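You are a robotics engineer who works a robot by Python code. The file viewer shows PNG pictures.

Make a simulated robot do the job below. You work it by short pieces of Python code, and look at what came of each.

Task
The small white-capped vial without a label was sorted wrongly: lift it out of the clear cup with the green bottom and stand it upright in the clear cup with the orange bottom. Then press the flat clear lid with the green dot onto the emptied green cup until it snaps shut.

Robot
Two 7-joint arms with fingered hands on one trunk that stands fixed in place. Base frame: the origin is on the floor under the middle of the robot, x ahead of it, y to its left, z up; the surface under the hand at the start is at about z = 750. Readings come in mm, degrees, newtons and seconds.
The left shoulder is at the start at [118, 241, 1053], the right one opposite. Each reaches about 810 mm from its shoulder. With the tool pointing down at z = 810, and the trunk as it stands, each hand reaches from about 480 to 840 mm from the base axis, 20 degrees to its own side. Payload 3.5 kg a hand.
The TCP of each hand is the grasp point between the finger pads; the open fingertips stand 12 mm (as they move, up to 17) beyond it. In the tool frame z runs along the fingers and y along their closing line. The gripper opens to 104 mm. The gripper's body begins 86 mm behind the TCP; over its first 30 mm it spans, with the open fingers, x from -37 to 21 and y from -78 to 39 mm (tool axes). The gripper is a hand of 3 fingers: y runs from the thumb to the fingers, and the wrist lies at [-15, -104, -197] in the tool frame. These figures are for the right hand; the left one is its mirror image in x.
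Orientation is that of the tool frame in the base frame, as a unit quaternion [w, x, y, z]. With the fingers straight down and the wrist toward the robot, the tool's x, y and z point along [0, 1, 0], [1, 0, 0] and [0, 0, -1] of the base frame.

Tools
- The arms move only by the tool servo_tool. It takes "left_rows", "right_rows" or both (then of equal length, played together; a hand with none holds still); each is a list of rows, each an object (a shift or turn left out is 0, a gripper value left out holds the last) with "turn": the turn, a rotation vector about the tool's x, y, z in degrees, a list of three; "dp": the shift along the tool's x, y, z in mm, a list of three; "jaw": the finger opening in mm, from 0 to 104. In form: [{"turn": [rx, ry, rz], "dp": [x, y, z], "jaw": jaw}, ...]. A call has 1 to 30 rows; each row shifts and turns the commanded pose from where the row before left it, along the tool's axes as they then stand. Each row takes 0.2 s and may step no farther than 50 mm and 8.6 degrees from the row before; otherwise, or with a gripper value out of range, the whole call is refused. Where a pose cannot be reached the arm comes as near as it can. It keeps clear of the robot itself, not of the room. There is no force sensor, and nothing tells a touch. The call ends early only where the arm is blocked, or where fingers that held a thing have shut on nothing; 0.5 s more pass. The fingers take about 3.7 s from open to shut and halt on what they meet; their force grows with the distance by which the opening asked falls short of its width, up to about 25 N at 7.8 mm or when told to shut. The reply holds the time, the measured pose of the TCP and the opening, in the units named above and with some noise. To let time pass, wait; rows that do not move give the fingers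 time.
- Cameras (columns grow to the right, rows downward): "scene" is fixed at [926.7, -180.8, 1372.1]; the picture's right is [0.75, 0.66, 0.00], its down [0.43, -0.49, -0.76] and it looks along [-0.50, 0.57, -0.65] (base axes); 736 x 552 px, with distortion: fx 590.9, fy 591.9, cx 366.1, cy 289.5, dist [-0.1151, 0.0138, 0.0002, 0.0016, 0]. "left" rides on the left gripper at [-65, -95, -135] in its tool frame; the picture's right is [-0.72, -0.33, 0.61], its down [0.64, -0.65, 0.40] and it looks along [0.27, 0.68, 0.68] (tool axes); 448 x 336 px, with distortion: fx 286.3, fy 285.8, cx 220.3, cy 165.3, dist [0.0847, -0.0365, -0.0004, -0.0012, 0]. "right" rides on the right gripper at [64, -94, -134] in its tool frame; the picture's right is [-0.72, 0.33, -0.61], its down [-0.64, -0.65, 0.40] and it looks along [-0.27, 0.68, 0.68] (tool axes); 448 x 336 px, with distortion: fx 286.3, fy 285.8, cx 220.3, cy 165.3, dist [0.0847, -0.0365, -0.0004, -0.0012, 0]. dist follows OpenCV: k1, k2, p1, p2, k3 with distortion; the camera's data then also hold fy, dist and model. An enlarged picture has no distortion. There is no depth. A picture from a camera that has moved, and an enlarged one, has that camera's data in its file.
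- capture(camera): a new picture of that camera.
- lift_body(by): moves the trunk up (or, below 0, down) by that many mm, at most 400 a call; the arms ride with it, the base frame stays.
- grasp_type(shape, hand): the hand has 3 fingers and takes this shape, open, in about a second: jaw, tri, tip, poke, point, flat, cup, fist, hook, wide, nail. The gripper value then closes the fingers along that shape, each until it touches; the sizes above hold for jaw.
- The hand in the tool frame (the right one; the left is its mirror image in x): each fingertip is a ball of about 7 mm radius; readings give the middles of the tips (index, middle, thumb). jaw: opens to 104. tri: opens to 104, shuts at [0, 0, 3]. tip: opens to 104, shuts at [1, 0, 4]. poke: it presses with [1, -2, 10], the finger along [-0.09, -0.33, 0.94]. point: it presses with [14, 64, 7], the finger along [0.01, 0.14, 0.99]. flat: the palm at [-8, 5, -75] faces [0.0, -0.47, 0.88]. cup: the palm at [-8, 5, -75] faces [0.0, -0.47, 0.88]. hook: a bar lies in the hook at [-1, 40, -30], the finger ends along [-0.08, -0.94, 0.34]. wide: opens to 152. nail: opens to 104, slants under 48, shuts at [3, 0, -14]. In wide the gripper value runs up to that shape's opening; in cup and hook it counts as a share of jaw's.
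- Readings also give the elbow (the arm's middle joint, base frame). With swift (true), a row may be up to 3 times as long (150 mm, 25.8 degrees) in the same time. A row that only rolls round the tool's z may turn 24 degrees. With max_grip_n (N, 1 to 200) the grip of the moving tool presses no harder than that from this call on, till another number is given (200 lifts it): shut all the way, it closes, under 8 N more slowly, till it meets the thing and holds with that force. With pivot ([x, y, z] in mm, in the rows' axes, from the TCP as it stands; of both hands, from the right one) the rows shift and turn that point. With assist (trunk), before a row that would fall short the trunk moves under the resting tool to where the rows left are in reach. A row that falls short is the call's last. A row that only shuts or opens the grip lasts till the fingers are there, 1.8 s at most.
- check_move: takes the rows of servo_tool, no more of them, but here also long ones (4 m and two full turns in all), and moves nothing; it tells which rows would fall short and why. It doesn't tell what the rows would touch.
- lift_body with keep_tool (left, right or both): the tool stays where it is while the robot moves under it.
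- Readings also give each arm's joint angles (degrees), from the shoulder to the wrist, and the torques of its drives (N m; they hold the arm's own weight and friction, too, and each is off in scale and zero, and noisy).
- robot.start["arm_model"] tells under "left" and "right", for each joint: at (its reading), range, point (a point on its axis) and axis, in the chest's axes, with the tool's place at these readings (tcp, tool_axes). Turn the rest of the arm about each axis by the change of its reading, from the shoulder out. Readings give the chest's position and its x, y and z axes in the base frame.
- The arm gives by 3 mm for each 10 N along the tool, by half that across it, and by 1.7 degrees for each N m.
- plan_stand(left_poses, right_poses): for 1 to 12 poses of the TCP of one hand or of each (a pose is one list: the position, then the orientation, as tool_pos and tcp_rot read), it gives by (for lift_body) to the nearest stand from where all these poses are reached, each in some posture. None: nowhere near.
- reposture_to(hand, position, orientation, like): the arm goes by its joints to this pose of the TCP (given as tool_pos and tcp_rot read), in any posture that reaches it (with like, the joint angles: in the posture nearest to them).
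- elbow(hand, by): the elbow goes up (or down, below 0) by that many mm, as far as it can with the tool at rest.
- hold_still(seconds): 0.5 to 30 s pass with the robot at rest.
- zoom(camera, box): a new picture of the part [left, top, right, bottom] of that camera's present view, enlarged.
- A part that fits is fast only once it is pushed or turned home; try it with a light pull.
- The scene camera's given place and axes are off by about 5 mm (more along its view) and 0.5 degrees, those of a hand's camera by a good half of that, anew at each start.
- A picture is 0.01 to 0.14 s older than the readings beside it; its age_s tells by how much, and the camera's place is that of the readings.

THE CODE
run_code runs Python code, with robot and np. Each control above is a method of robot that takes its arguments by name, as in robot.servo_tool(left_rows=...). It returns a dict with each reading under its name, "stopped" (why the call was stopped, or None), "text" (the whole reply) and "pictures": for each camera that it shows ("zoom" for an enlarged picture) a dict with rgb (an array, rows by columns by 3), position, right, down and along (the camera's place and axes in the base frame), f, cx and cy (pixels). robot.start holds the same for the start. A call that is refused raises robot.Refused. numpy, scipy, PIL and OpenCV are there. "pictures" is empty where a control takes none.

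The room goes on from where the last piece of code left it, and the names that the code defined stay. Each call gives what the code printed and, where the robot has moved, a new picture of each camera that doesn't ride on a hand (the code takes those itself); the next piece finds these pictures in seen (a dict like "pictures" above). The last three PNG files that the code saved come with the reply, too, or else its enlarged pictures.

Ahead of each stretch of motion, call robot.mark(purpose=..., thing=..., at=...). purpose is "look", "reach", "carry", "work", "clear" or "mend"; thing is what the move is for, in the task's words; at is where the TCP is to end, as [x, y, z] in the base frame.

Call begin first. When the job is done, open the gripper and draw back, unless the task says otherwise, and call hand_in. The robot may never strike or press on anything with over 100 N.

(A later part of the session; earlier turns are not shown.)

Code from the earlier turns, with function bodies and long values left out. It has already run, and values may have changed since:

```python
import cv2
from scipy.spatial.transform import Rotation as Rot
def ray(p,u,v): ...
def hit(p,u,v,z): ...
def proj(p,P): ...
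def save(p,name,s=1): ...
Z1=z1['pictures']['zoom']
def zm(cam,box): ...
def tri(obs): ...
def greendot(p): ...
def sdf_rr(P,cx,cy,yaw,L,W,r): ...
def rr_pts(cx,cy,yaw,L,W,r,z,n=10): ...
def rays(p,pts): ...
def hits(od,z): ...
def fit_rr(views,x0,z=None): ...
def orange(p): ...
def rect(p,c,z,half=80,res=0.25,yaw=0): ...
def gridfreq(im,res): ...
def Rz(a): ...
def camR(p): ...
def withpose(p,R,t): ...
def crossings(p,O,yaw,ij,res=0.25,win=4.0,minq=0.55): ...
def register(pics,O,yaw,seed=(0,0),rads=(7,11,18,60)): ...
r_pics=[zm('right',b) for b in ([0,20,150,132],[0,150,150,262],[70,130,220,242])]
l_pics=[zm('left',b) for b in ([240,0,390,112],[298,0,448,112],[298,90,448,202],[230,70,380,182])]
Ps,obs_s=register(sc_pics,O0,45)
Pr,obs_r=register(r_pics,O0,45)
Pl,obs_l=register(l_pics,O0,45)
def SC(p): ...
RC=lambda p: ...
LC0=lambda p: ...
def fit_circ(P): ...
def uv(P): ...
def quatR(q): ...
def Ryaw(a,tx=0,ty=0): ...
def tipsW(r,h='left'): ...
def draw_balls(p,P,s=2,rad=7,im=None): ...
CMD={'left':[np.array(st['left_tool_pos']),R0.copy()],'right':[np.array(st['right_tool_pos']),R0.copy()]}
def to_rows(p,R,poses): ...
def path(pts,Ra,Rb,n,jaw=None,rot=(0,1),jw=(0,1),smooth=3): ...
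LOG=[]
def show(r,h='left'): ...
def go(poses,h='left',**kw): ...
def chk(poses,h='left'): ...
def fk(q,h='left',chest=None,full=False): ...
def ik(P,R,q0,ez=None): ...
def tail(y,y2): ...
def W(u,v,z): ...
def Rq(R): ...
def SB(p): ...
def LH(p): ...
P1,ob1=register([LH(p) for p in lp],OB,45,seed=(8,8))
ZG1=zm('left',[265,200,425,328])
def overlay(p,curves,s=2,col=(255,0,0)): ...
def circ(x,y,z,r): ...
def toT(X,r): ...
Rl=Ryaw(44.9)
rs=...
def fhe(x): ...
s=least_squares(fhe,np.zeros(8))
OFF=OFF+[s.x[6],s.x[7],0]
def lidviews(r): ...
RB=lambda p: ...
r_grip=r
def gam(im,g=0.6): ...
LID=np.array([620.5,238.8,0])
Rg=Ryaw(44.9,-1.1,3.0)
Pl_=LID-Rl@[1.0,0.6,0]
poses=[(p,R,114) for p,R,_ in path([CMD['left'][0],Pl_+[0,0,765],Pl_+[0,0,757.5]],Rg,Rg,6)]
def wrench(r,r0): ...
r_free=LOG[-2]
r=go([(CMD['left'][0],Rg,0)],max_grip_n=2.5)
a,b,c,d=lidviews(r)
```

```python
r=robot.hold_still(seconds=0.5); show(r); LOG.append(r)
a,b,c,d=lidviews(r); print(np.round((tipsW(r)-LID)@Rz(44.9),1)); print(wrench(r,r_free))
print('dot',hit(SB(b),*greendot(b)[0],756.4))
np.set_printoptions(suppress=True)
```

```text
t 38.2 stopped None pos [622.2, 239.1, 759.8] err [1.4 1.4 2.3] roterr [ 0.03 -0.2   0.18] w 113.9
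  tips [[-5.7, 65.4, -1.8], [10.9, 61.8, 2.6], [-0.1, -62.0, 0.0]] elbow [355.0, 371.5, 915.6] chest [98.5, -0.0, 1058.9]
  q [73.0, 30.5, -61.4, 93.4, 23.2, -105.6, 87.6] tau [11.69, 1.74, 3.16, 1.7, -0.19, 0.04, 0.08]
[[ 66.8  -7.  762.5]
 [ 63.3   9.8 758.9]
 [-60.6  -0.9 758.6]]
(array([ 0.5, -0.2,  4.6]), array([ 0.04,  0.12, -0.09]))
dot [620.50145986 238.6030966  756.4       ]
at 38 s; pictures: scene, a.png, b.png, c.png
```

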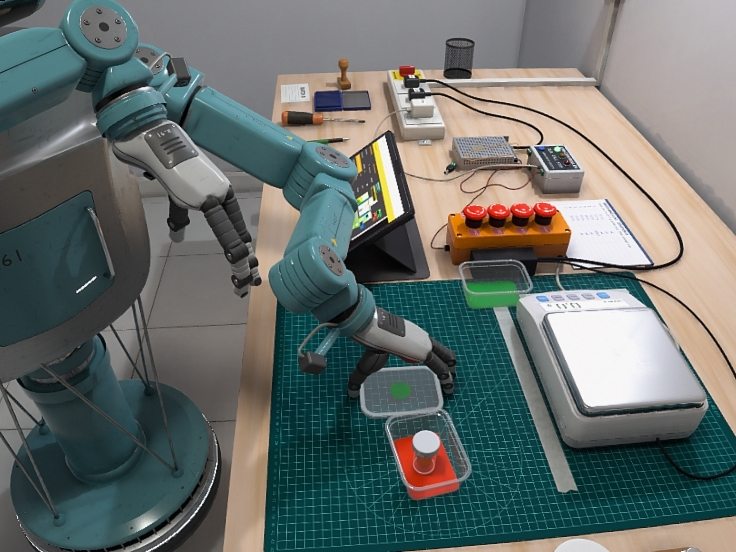

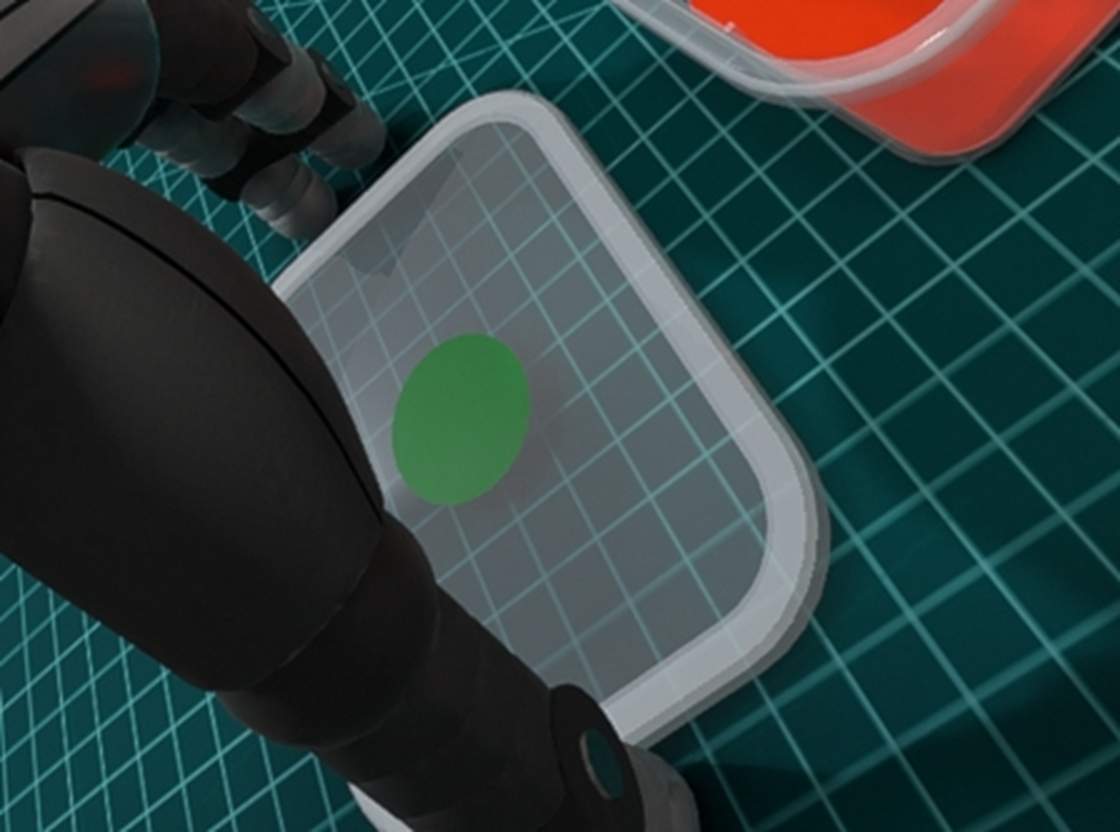

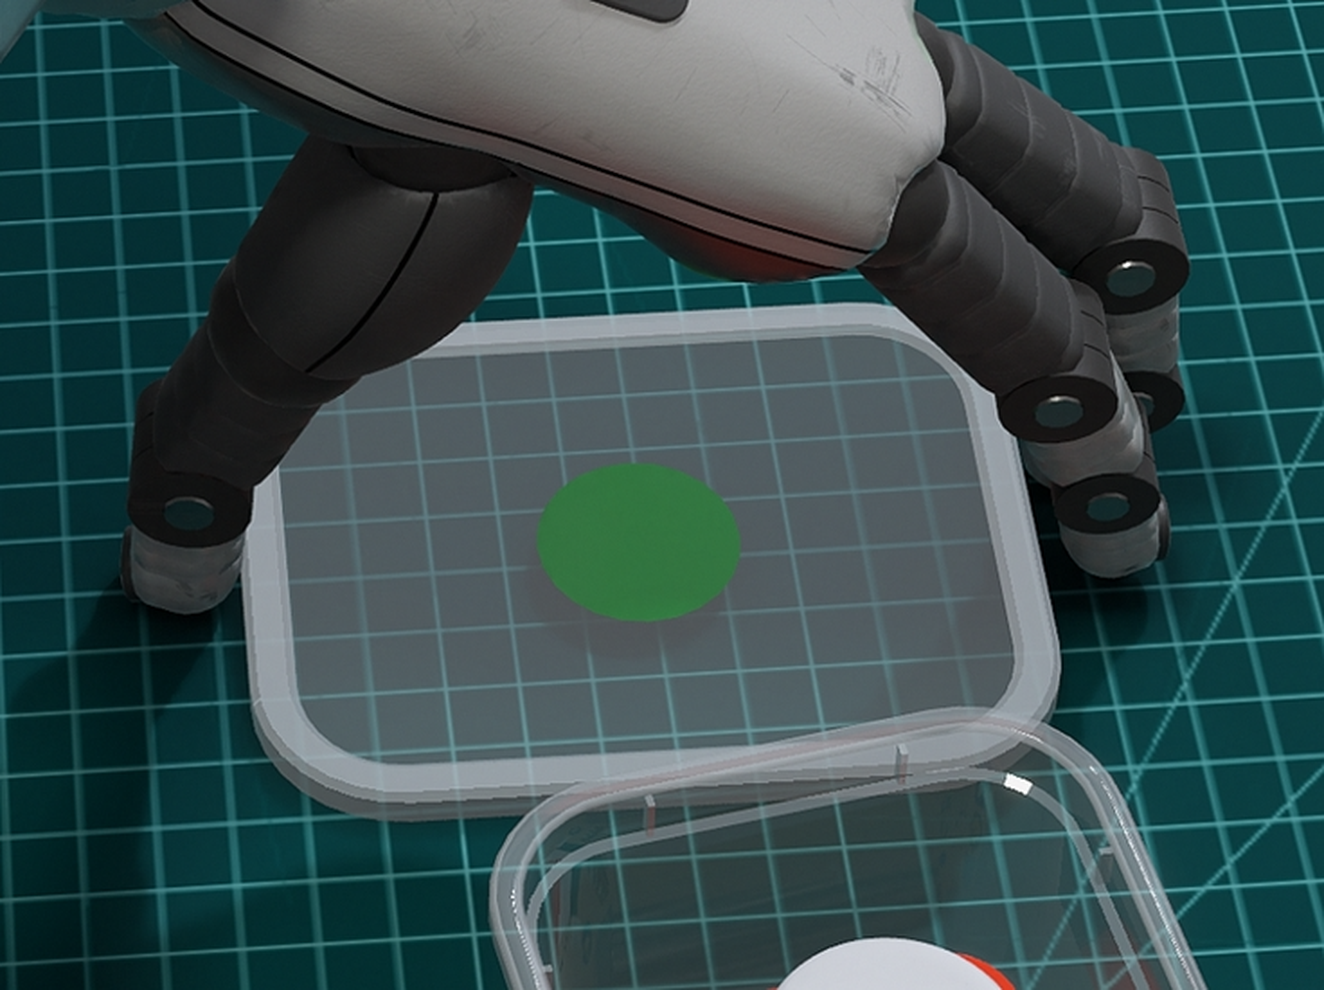

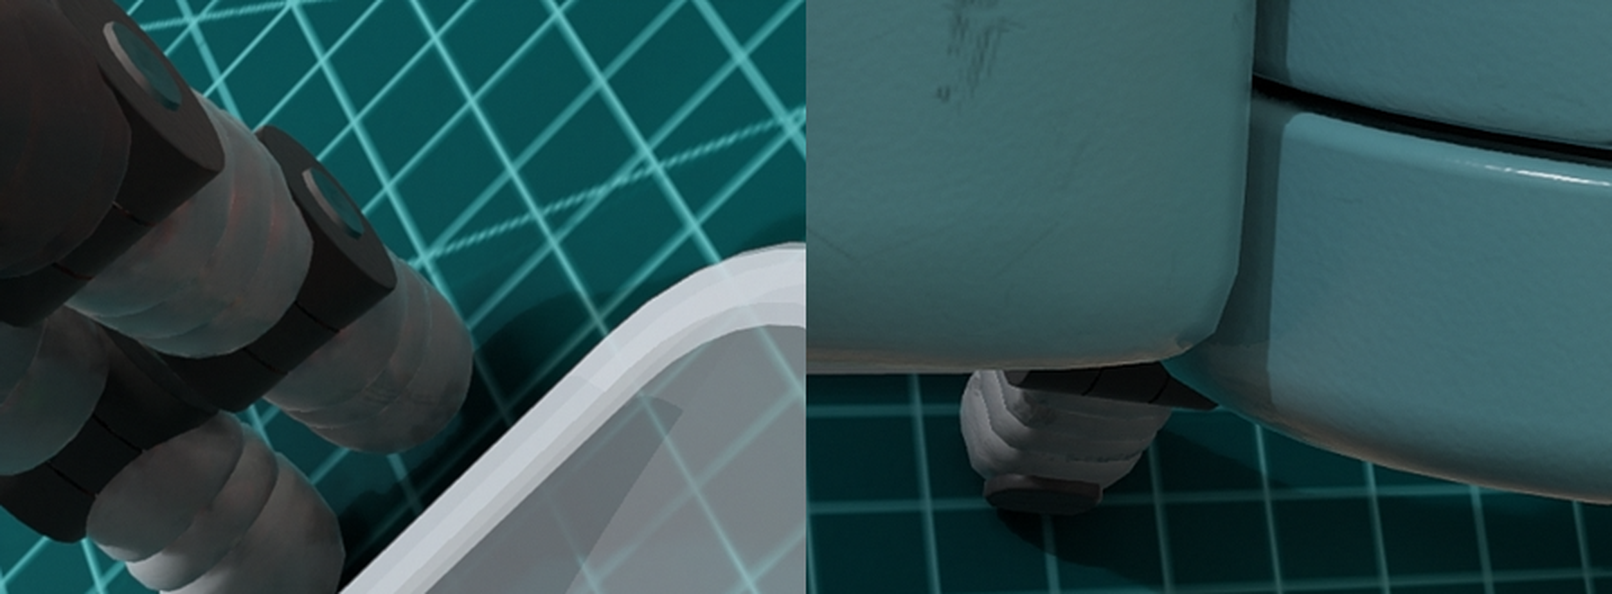

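```python
p0=CMD['left'][0]
r=go([(p0+[0,0,z],Rg) for z in (0.6,1.2,1.8,2.3,2.8,2.8)])
a,b,c,d=lidviews(r); print(np.round((tipsW(r)-LID)@Rz(44.9),1)); print(wrench(r,r_free))
print('dot',hit(SB(b),*greendot(b)[0],756.4))
```

```text
t 39.6 stopped None pos [620.7, 237.9, 760.5] err [-0.1  0.2  0.2] roterr [0.11 0.01 0.19] w 115.7
  tips [[-6.0, 63.7, -0.5], [10.9, 61.8, 2.6], [0.0, -60.9, -0.9]] elbow [353.9, 369.2, 914.9] chest [99.0, 0.2, 1058.8]
  q [73.1, 30.4, -61.3, 93.5, 23.4, -105.9, 87.6] tau [13.08, 1.24, 4.66, 2.27, -0.54, 0.19, 0.04]
[[ 63.2  -7.  761.8]
 [ 61.4  10.  759.5]
 [-61.4  -0.6 760.4]]
(array([0.1, 0.4, 0.8]), array([-0.  ,  0.  , -0.02]))
dot [620.18349236 238.31831823 756.4       ]
at 40 s; pictures: scene, a.png, b.png, c.png
```

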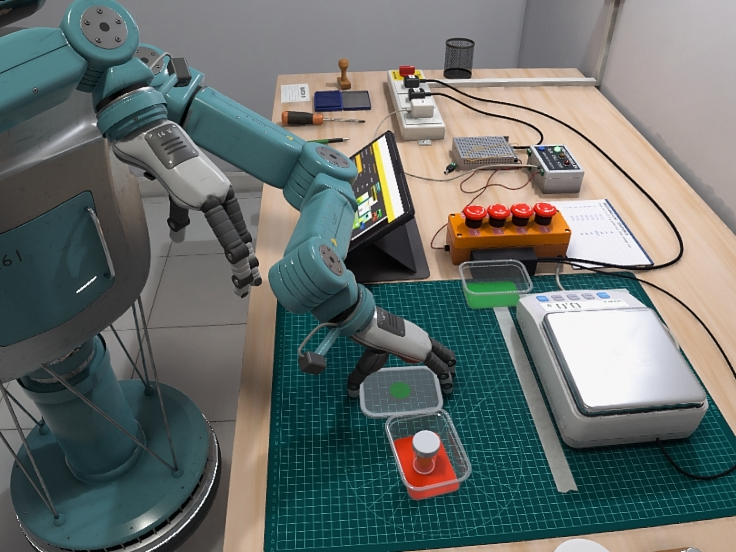

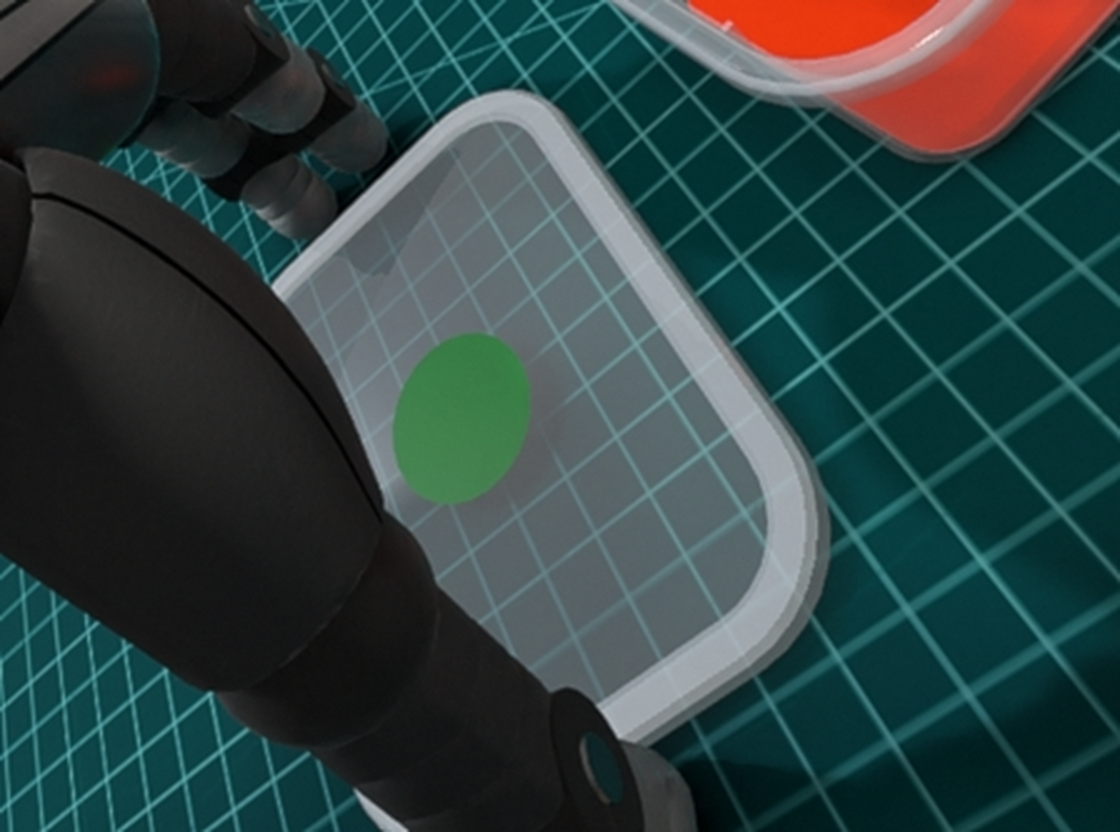

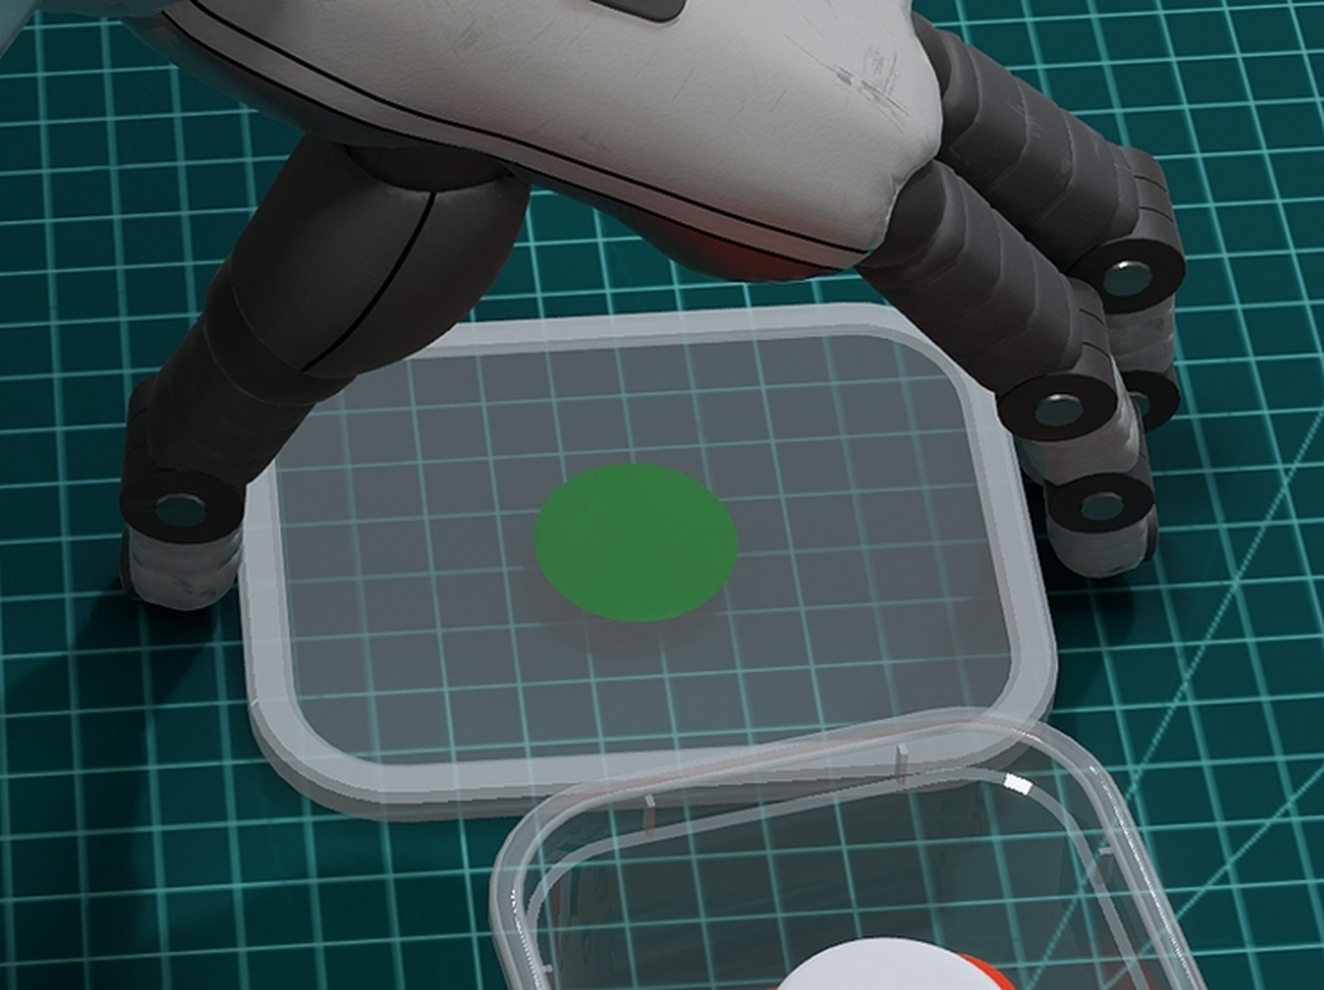

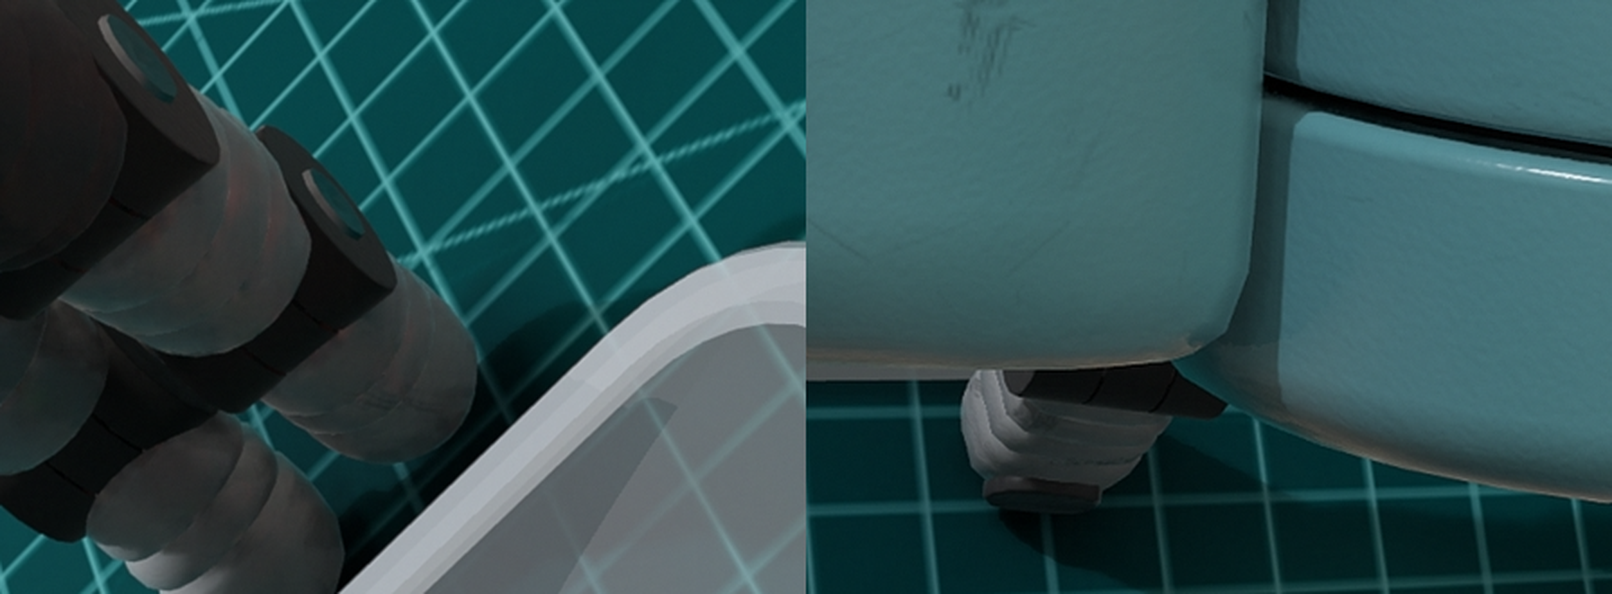

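```python
import time
fr=[]
for i in range(8):
    fr.append(zm('left',[170,115,260,185])); time.sleep(0.06)
save(gam(np.vstack([np.hstack([f['rgb'] for f in fr[:4]]),np.hstack([f['rgb'] for f in fr[4:]])]),0.7),'a.png')
g=[cv2.cvtColor(f['rgb'],cv2.COLOR_RGB2GRAY) for f in fr]
for x in g[1:]:
    fl=cv2.calcOpticalFlowFarneback(g[0],x,None,0.5,3,25,3,5,1.2,0)
    print(np.round(np.median(fl[70:130,140:190].reshape(-1,2),0),1),np.round(np.median(fl[200:260,30:90].reshape(-1,2),0),1))
```

```text
[-0.  0.] [-0.  0.]
[-0.  0.] [-0.  0.]
[-0.  0.] [0. 0.]
[ 0. -0.] [-0.  0.]
[-0.  0.] [-0.  0.]
[ 0. -0.] [-0.  0.]
[ 0. -0.] [-0.  0.]
at 40 s; pictures: a.png
```

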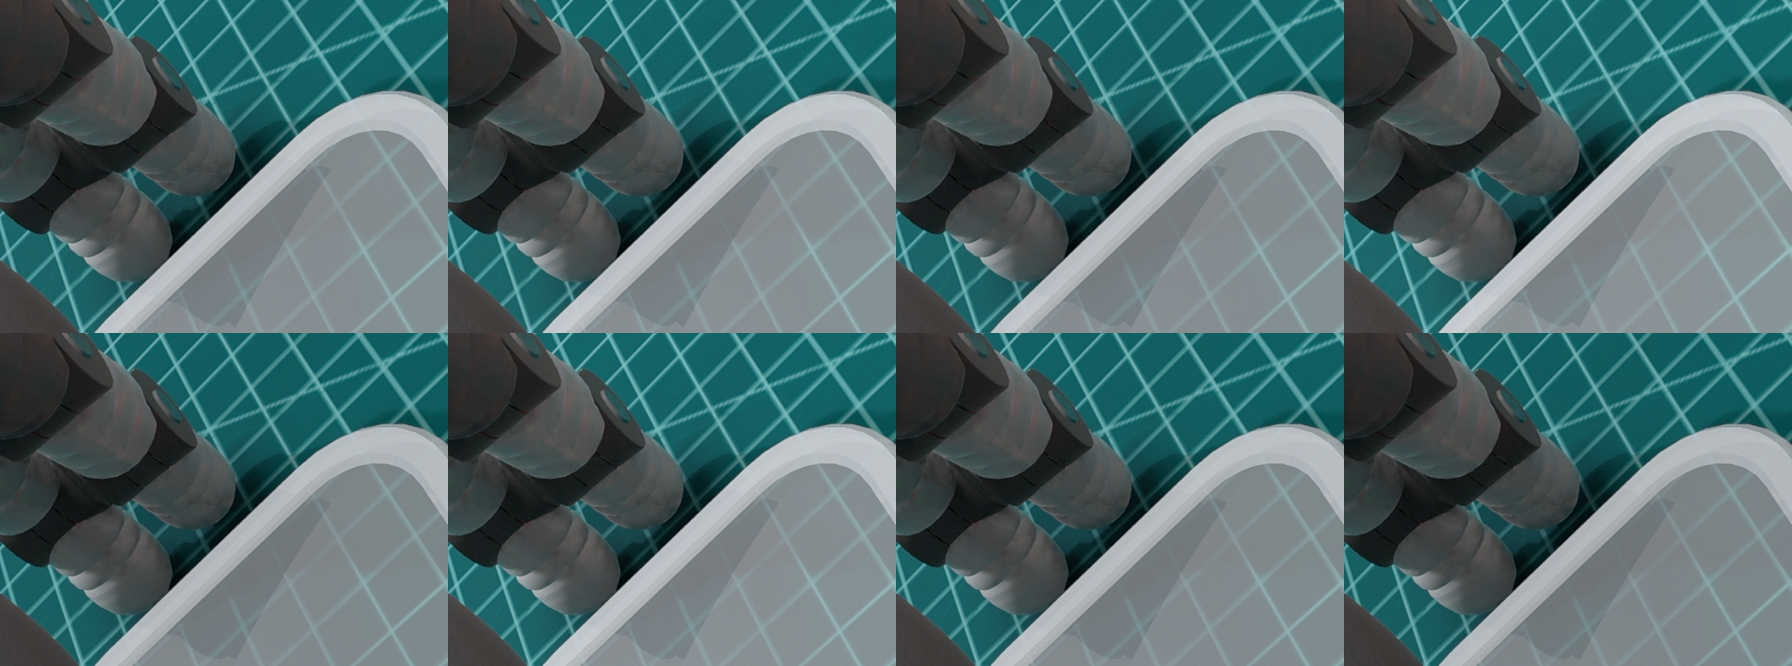

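```python
p0=CMD['left'][0]; a_ref=a
robot.mark(purpose='carry',thing='flat clear lid with the green dot',at=[610,489,797])
r=go([(p0+[0,0,z],Rg) for z in (0.6,1.4,2.6,4.5,7,9)])
a,b,c,d=lidviews(r); print(np.round((tipsW(r)-LID)@Rz(44.9),1)); print(wrench(r,r_free))
X,e=tri([(LH(a),*greendot(a)[0]),(SB(b),*greendot(b)[0])]); print('dot',X,e,toT(X,r)); print(greendot(a)[0],greendot(a_ref)[0])
```

```text
time: 40.9
left_tool_pos: [622.5, 237.8, 766.4]
left_tcp_rot: [-0.021, 0.383, 0.923, 0.017]
left_width: 102.9
left_shape: wide
left_fingertips: [[-6.3, 58.4, 2.3], [10.8, 54.9, 4.3], [-0.2, -57.8, 2.6]]
left_joint angles: [73.6, 30.5, -60.9, 93.7, 23.8, -106.5, 87.2]
left_joint torques: [14.18, 1.7, 4.75, 2.61, -0.61, 0.12, 0.04]
left_elbow: [354.1, 373.1, 917.9]
right_tool_pos: [494.0, 76.7, 1013.1]
right_tcp_rot: [0.0, 0.707, 0.707, -0.001]
right_width: 103.8
right_shape: jaw
right_fingertips: [[6.1, 58.7, 3.1], [-10.8, 58.1, 4.8], [0.4, -58.4, 2.2]]
right_joint angles: [130.8, 0.8, -84.7, 94.5, -101.8, 95.9, -87.5]
right_joint torques: [11.79, 2.86, 6.24, -2.36, -0.7, 0.13, 0.03]
right_elbow: [392.1, -215.5, 1182.7]
left joints allow a turn about the tool's z of: [160.0, -80.0]
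trunk travel left (down, up): [-152.0, 602.0]
chest position: [99.0, 0.2, 1058.8]
chest axes: [[0.9615, 0.0, -0.275], [0.0, 1.0, 0.0], [0.275, 0.0, 0.9615]]
stopped in row 5 (left hand): the held thing left the tool; the commanded pose is now the measured one
t 40.9 stopped stopped in row 5 (left hand): the held thing left the tool; the commanded pose is now the measured one pos [622.5, 237.8, 766.4] err [0. 0. 0.] roterr [0. 0. 0.] w 102.9
  tips [[-6.3, 58.4, 2.3], [10.8, 54.9, 4.3], [-0.2, -57.8, 2.6]] elbow [354.1, 373.1, 917.9] chest [99.0, 0.2, 1058.8]
  q [73.6, 30.5, -60.9, 93.7, 23.8, -106.5, 87.2] tau [14.18, 1.7, 4.75, 2.61, -0.61, 0.12, 0.04]
[[ 59.1  -8.3 764.7]
 [ 55.7   8.9 763.5]
 [-57.   -2.2 762.9]]
(array([ 0.6, -0.3, -1. ]), array([ 0.06, -0.01,  0.01]))
dot [620.52849045 238.28947249 756.43041847] [array([-0. ,  0.1,  0.1]), array([ 0. , -0.1, -0.1])] [ 1.2 -1.2 10. ]
[194.03585952 171.77855823] [184.22082133 166.87283862]
at 41 s; pictures: scene, a.png, b.png, c.png
```

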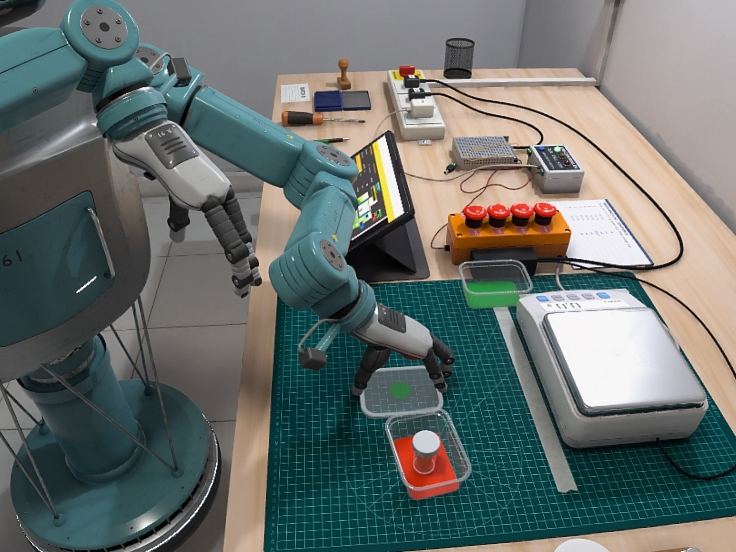

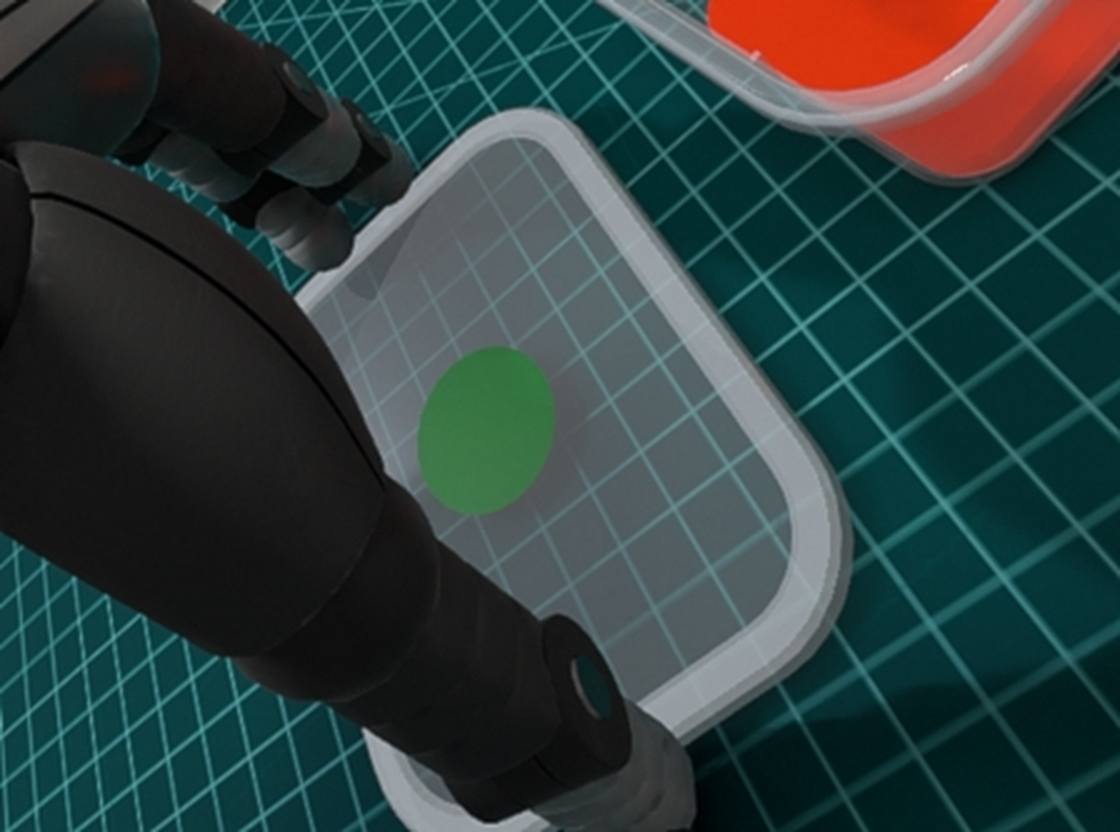

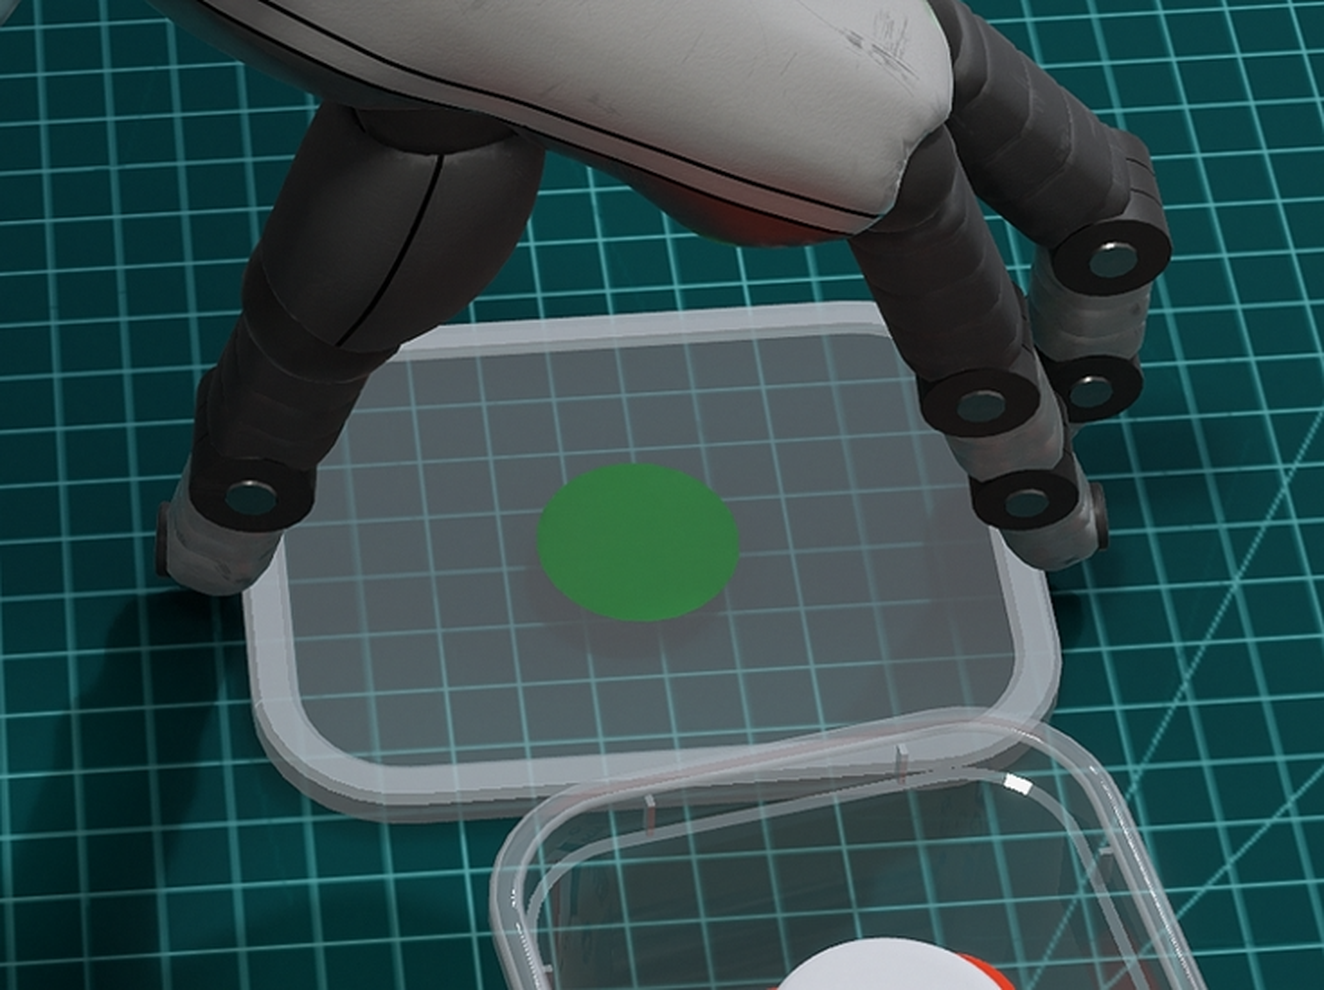

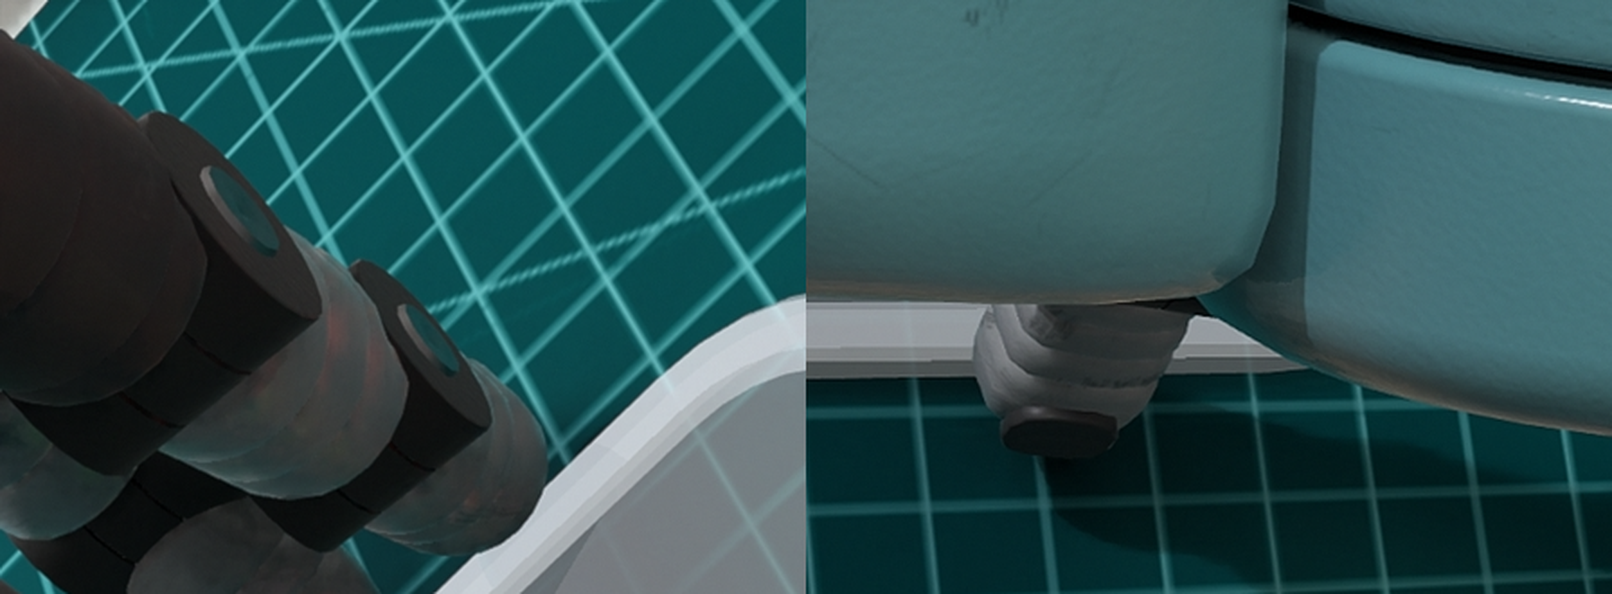

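```python
LB0=lambda p: withpose(p,Pl[0],Pl[1]+OFF)
sE=zm('scene',[215,330,345,430]); sE2=zm('scene',[205,430,335,530])
cW=W(-345,-170,0)
views=[SB(sE),RB(r_pics[1]),LB0(l_pics[2])]
ims=[rect(p,W(-345,-200 if i==1 else (-150 if i==0 else 20),0),752.6,half=60,res=0.2,yaw=45) for i,p in enumerate(views)]
save(np.hstack(ims),'a.png')
rE=zm('right',[20,235,130,318])
i1=rect(SB(sE2),W(-355,-290,0),752.6,half=45,res=0.15,yaw=45); i2=rect(RB(rE),W(-355,-290,0),752.6,half=45,res=0.15,yaw=45)
save(np.hstack([i1,i2]),'b.png')
rC=zm('right',[150,170,225,245]); save(rC,'c.png',2)
```

```text
at 41 s; pictures: a.png, b.png, c.png
```

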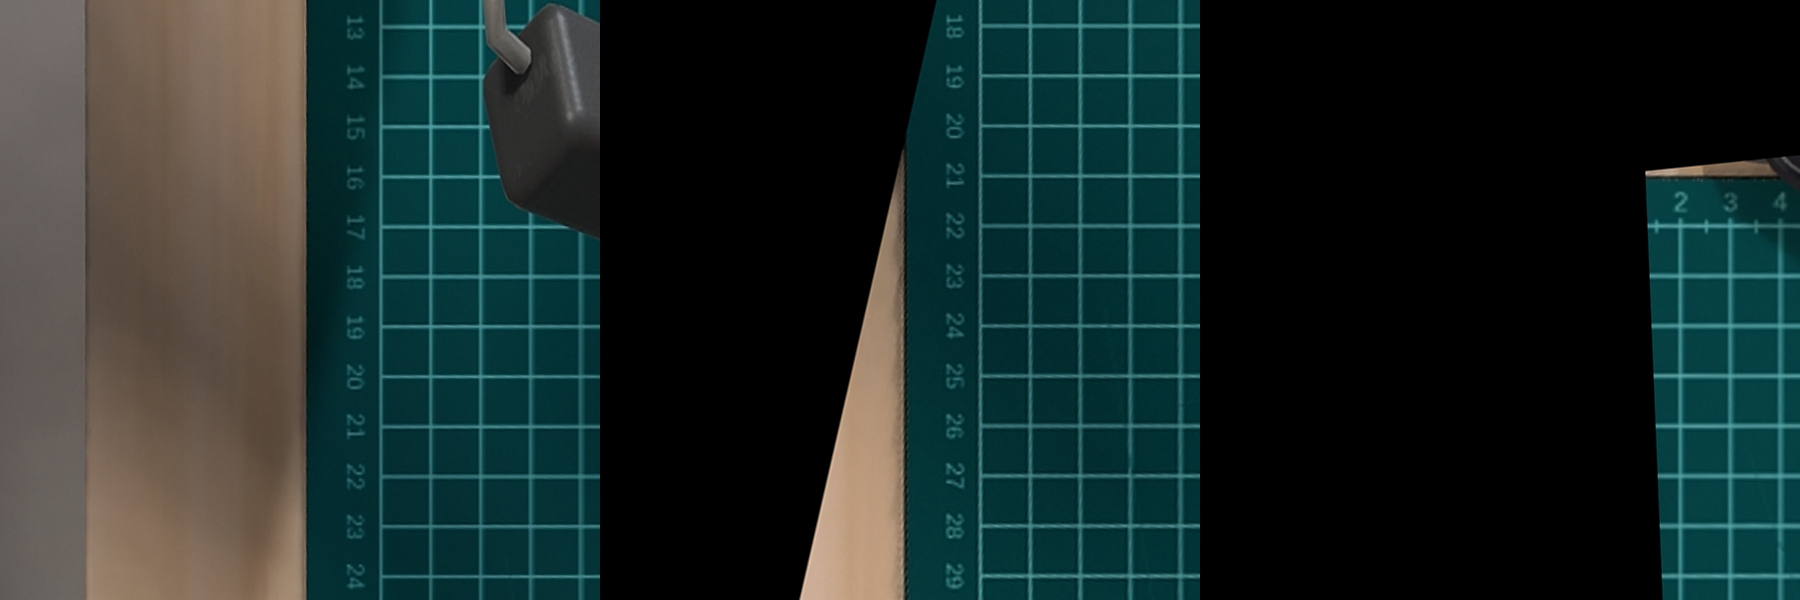

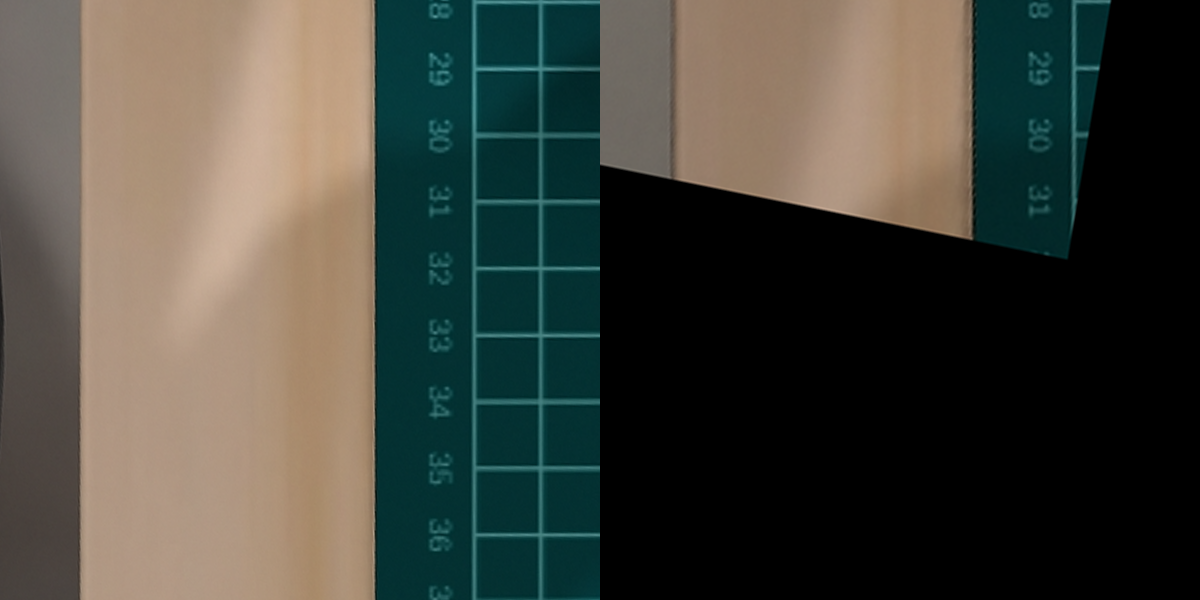

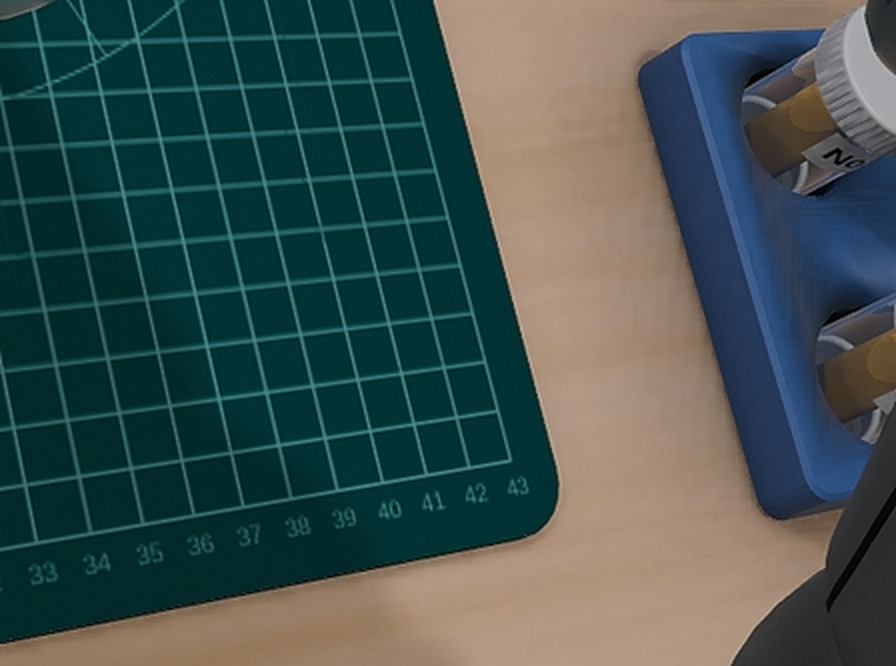

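```python
from scipy.ndimage import gaussian_filter1d as gf
def prof(im):
    x=im[10:150,150:362].astype(float); x=(x[...,2]/x[...,0]).mean(0); return gf(x,1.5)-gf(x,15)
pa,pb=prof(i1),prof(i2); print([(k,round(np.corrcoef(pa[20:-20],np.roll(pb,k)[20:-20])[0,1],3)) for k in range(-2,9)])
m1=zm('scene',[560,505,640,552]); save(m1,'a.png',1.5)
print(uv(Ps[1]+OFF),uv(Pr[1]+OFF), m1['f'], np.linalg.norm(hit(SB(m1),368,200,752)-Ps[1]), ray(SB(m1),368,200))
G1b=withpose(ZG1,P1[0],P1[1]+[s.x[6],s.x[7],0])
X,e=tri([(SB(Z1),190,95),(G1b,962/3,848/3)]); print('adapter top corner',uv(X),X[2],e[0])
def clearance(poses,ez=915):
    q=np.array(LOG[-1]['left_joint angles']); out=[]
    for P in poses:
        q,e=ik(P[0],P[1],q,ez); pts=fk(q,full=True)[2]
        ls_=[(pts[5],48),(P[0]+P[1]@[-65,-95,-135],20),((pts[5]*2+pts[4])/3,40)]
        print(np.round(P[0]),np.round(q),[round(min(np.linalg.norm(a_-b_)-ra-rb for b_,rb in rs)) for a_,ra in ls_])
for vend in (-100,):
    ps_=path([W(-170.5,-185.4,764),W(-335,vend,764)],Ryaw(45),Ryaw(45),7)
    ps2=path([W(-335,vend,778),W(-360,vend,775)],Ryaw(45),Ryaw(-45),4)+[(W(-360,vend,760),Ryaw(-45))]
    clearance(ps_+ps2)
    chk(ps_+ps2+[(W(-350,vend,830),Ryaw(-45)),(W(-150,-110,850),Ryaw(-45)),(W(-24,-40,840),Ryaw(-45)),(W(-24,0,797),Ryaw(-45))])
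```

```text
[(-2, np.float64(0.638)), (-1, np.float64(0.726)), (0, np.float64(0.808)), (1, np.float64(0.877)), (2, np.float64(0.932)), (3, np.float64(0.969)), (4, np.float64(0.986)), (5, np.float64(0.982)), (6, np.float64(0.958)), (7, np.float64(0.916)), (8, np.float64(0.857))]
[-250.6 -694. ] [-398.1  -91.7] 4936.9 744.2146395423188 (array([ 923.5386623 , -177.95291148, 1371.62456089]), array([-0.01528658,  0.55698201, -0.83038386]))
adapter top corner [-26.9  49.8] 807.4645084023232 [2.5 1.8 0.6]
[612. 236. 764.] [  72.   32.  -60.   98.   25. -106.   90.] [49, 96, 117]
[586. 227. 764.] [  71.   34.  -62.  104.   26. -109.   95.] [52, 88, 111]
[550. 216. 764.] [  71.   36.  -65.  113.   28. -113.  101.] [40, 87, 100]
[514. 205. 764.] [  76.   38.  -75.  120.   34. -115.  112.] [27, 99, 93]
[478. 193. 764.] [  84.   39.  -87.  127.   41. -115.  125.] [29, 86, 88]
[452. 185. 764.] [  90.   38.  -94.  132.   45. -115.  134.] [39, 84, 87]
[444. 182. 764.] [  91.   37.  -97.  133.   47. -115.  137.] [44, 85, 86]
[441. 180. 778.] [  76.   43.  -80.  140.   33. -115.  109.] [66, 82, 119]
[435. 174. 776.] [ 62.  50. -65. 144.  28. -98.  77.] [99, 113, 162]
[429. 167. 775.] [ 52.  57. -52. 143.  39. -78.  46.] [125, 145, 191]
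[426. 165. 775.] [ 48.  58. -45. 139.  53. -70.  21.] [135, 164, 199]
[426. 165. 760.] [ 47.  59. -47. 138.  50. -67.  22.] [138, 172, 208]
left hand would fall short: row 9, 10 (row 9: joint 4 at its end (1 is at the shoulder); short by 4.0 mm and 7.0 degrees; another posture of the arm reaches the last pose; with assist the robot looks for a place from which the rows are in reach)
left fingertips at the last pose, as now bent (base frame): [[627.0, 430.0, 793.0], [638.0, 443.0, 793.0], [552.0, 514.0, 795.0]]
at 41 s; pictures: scene, a.png
```

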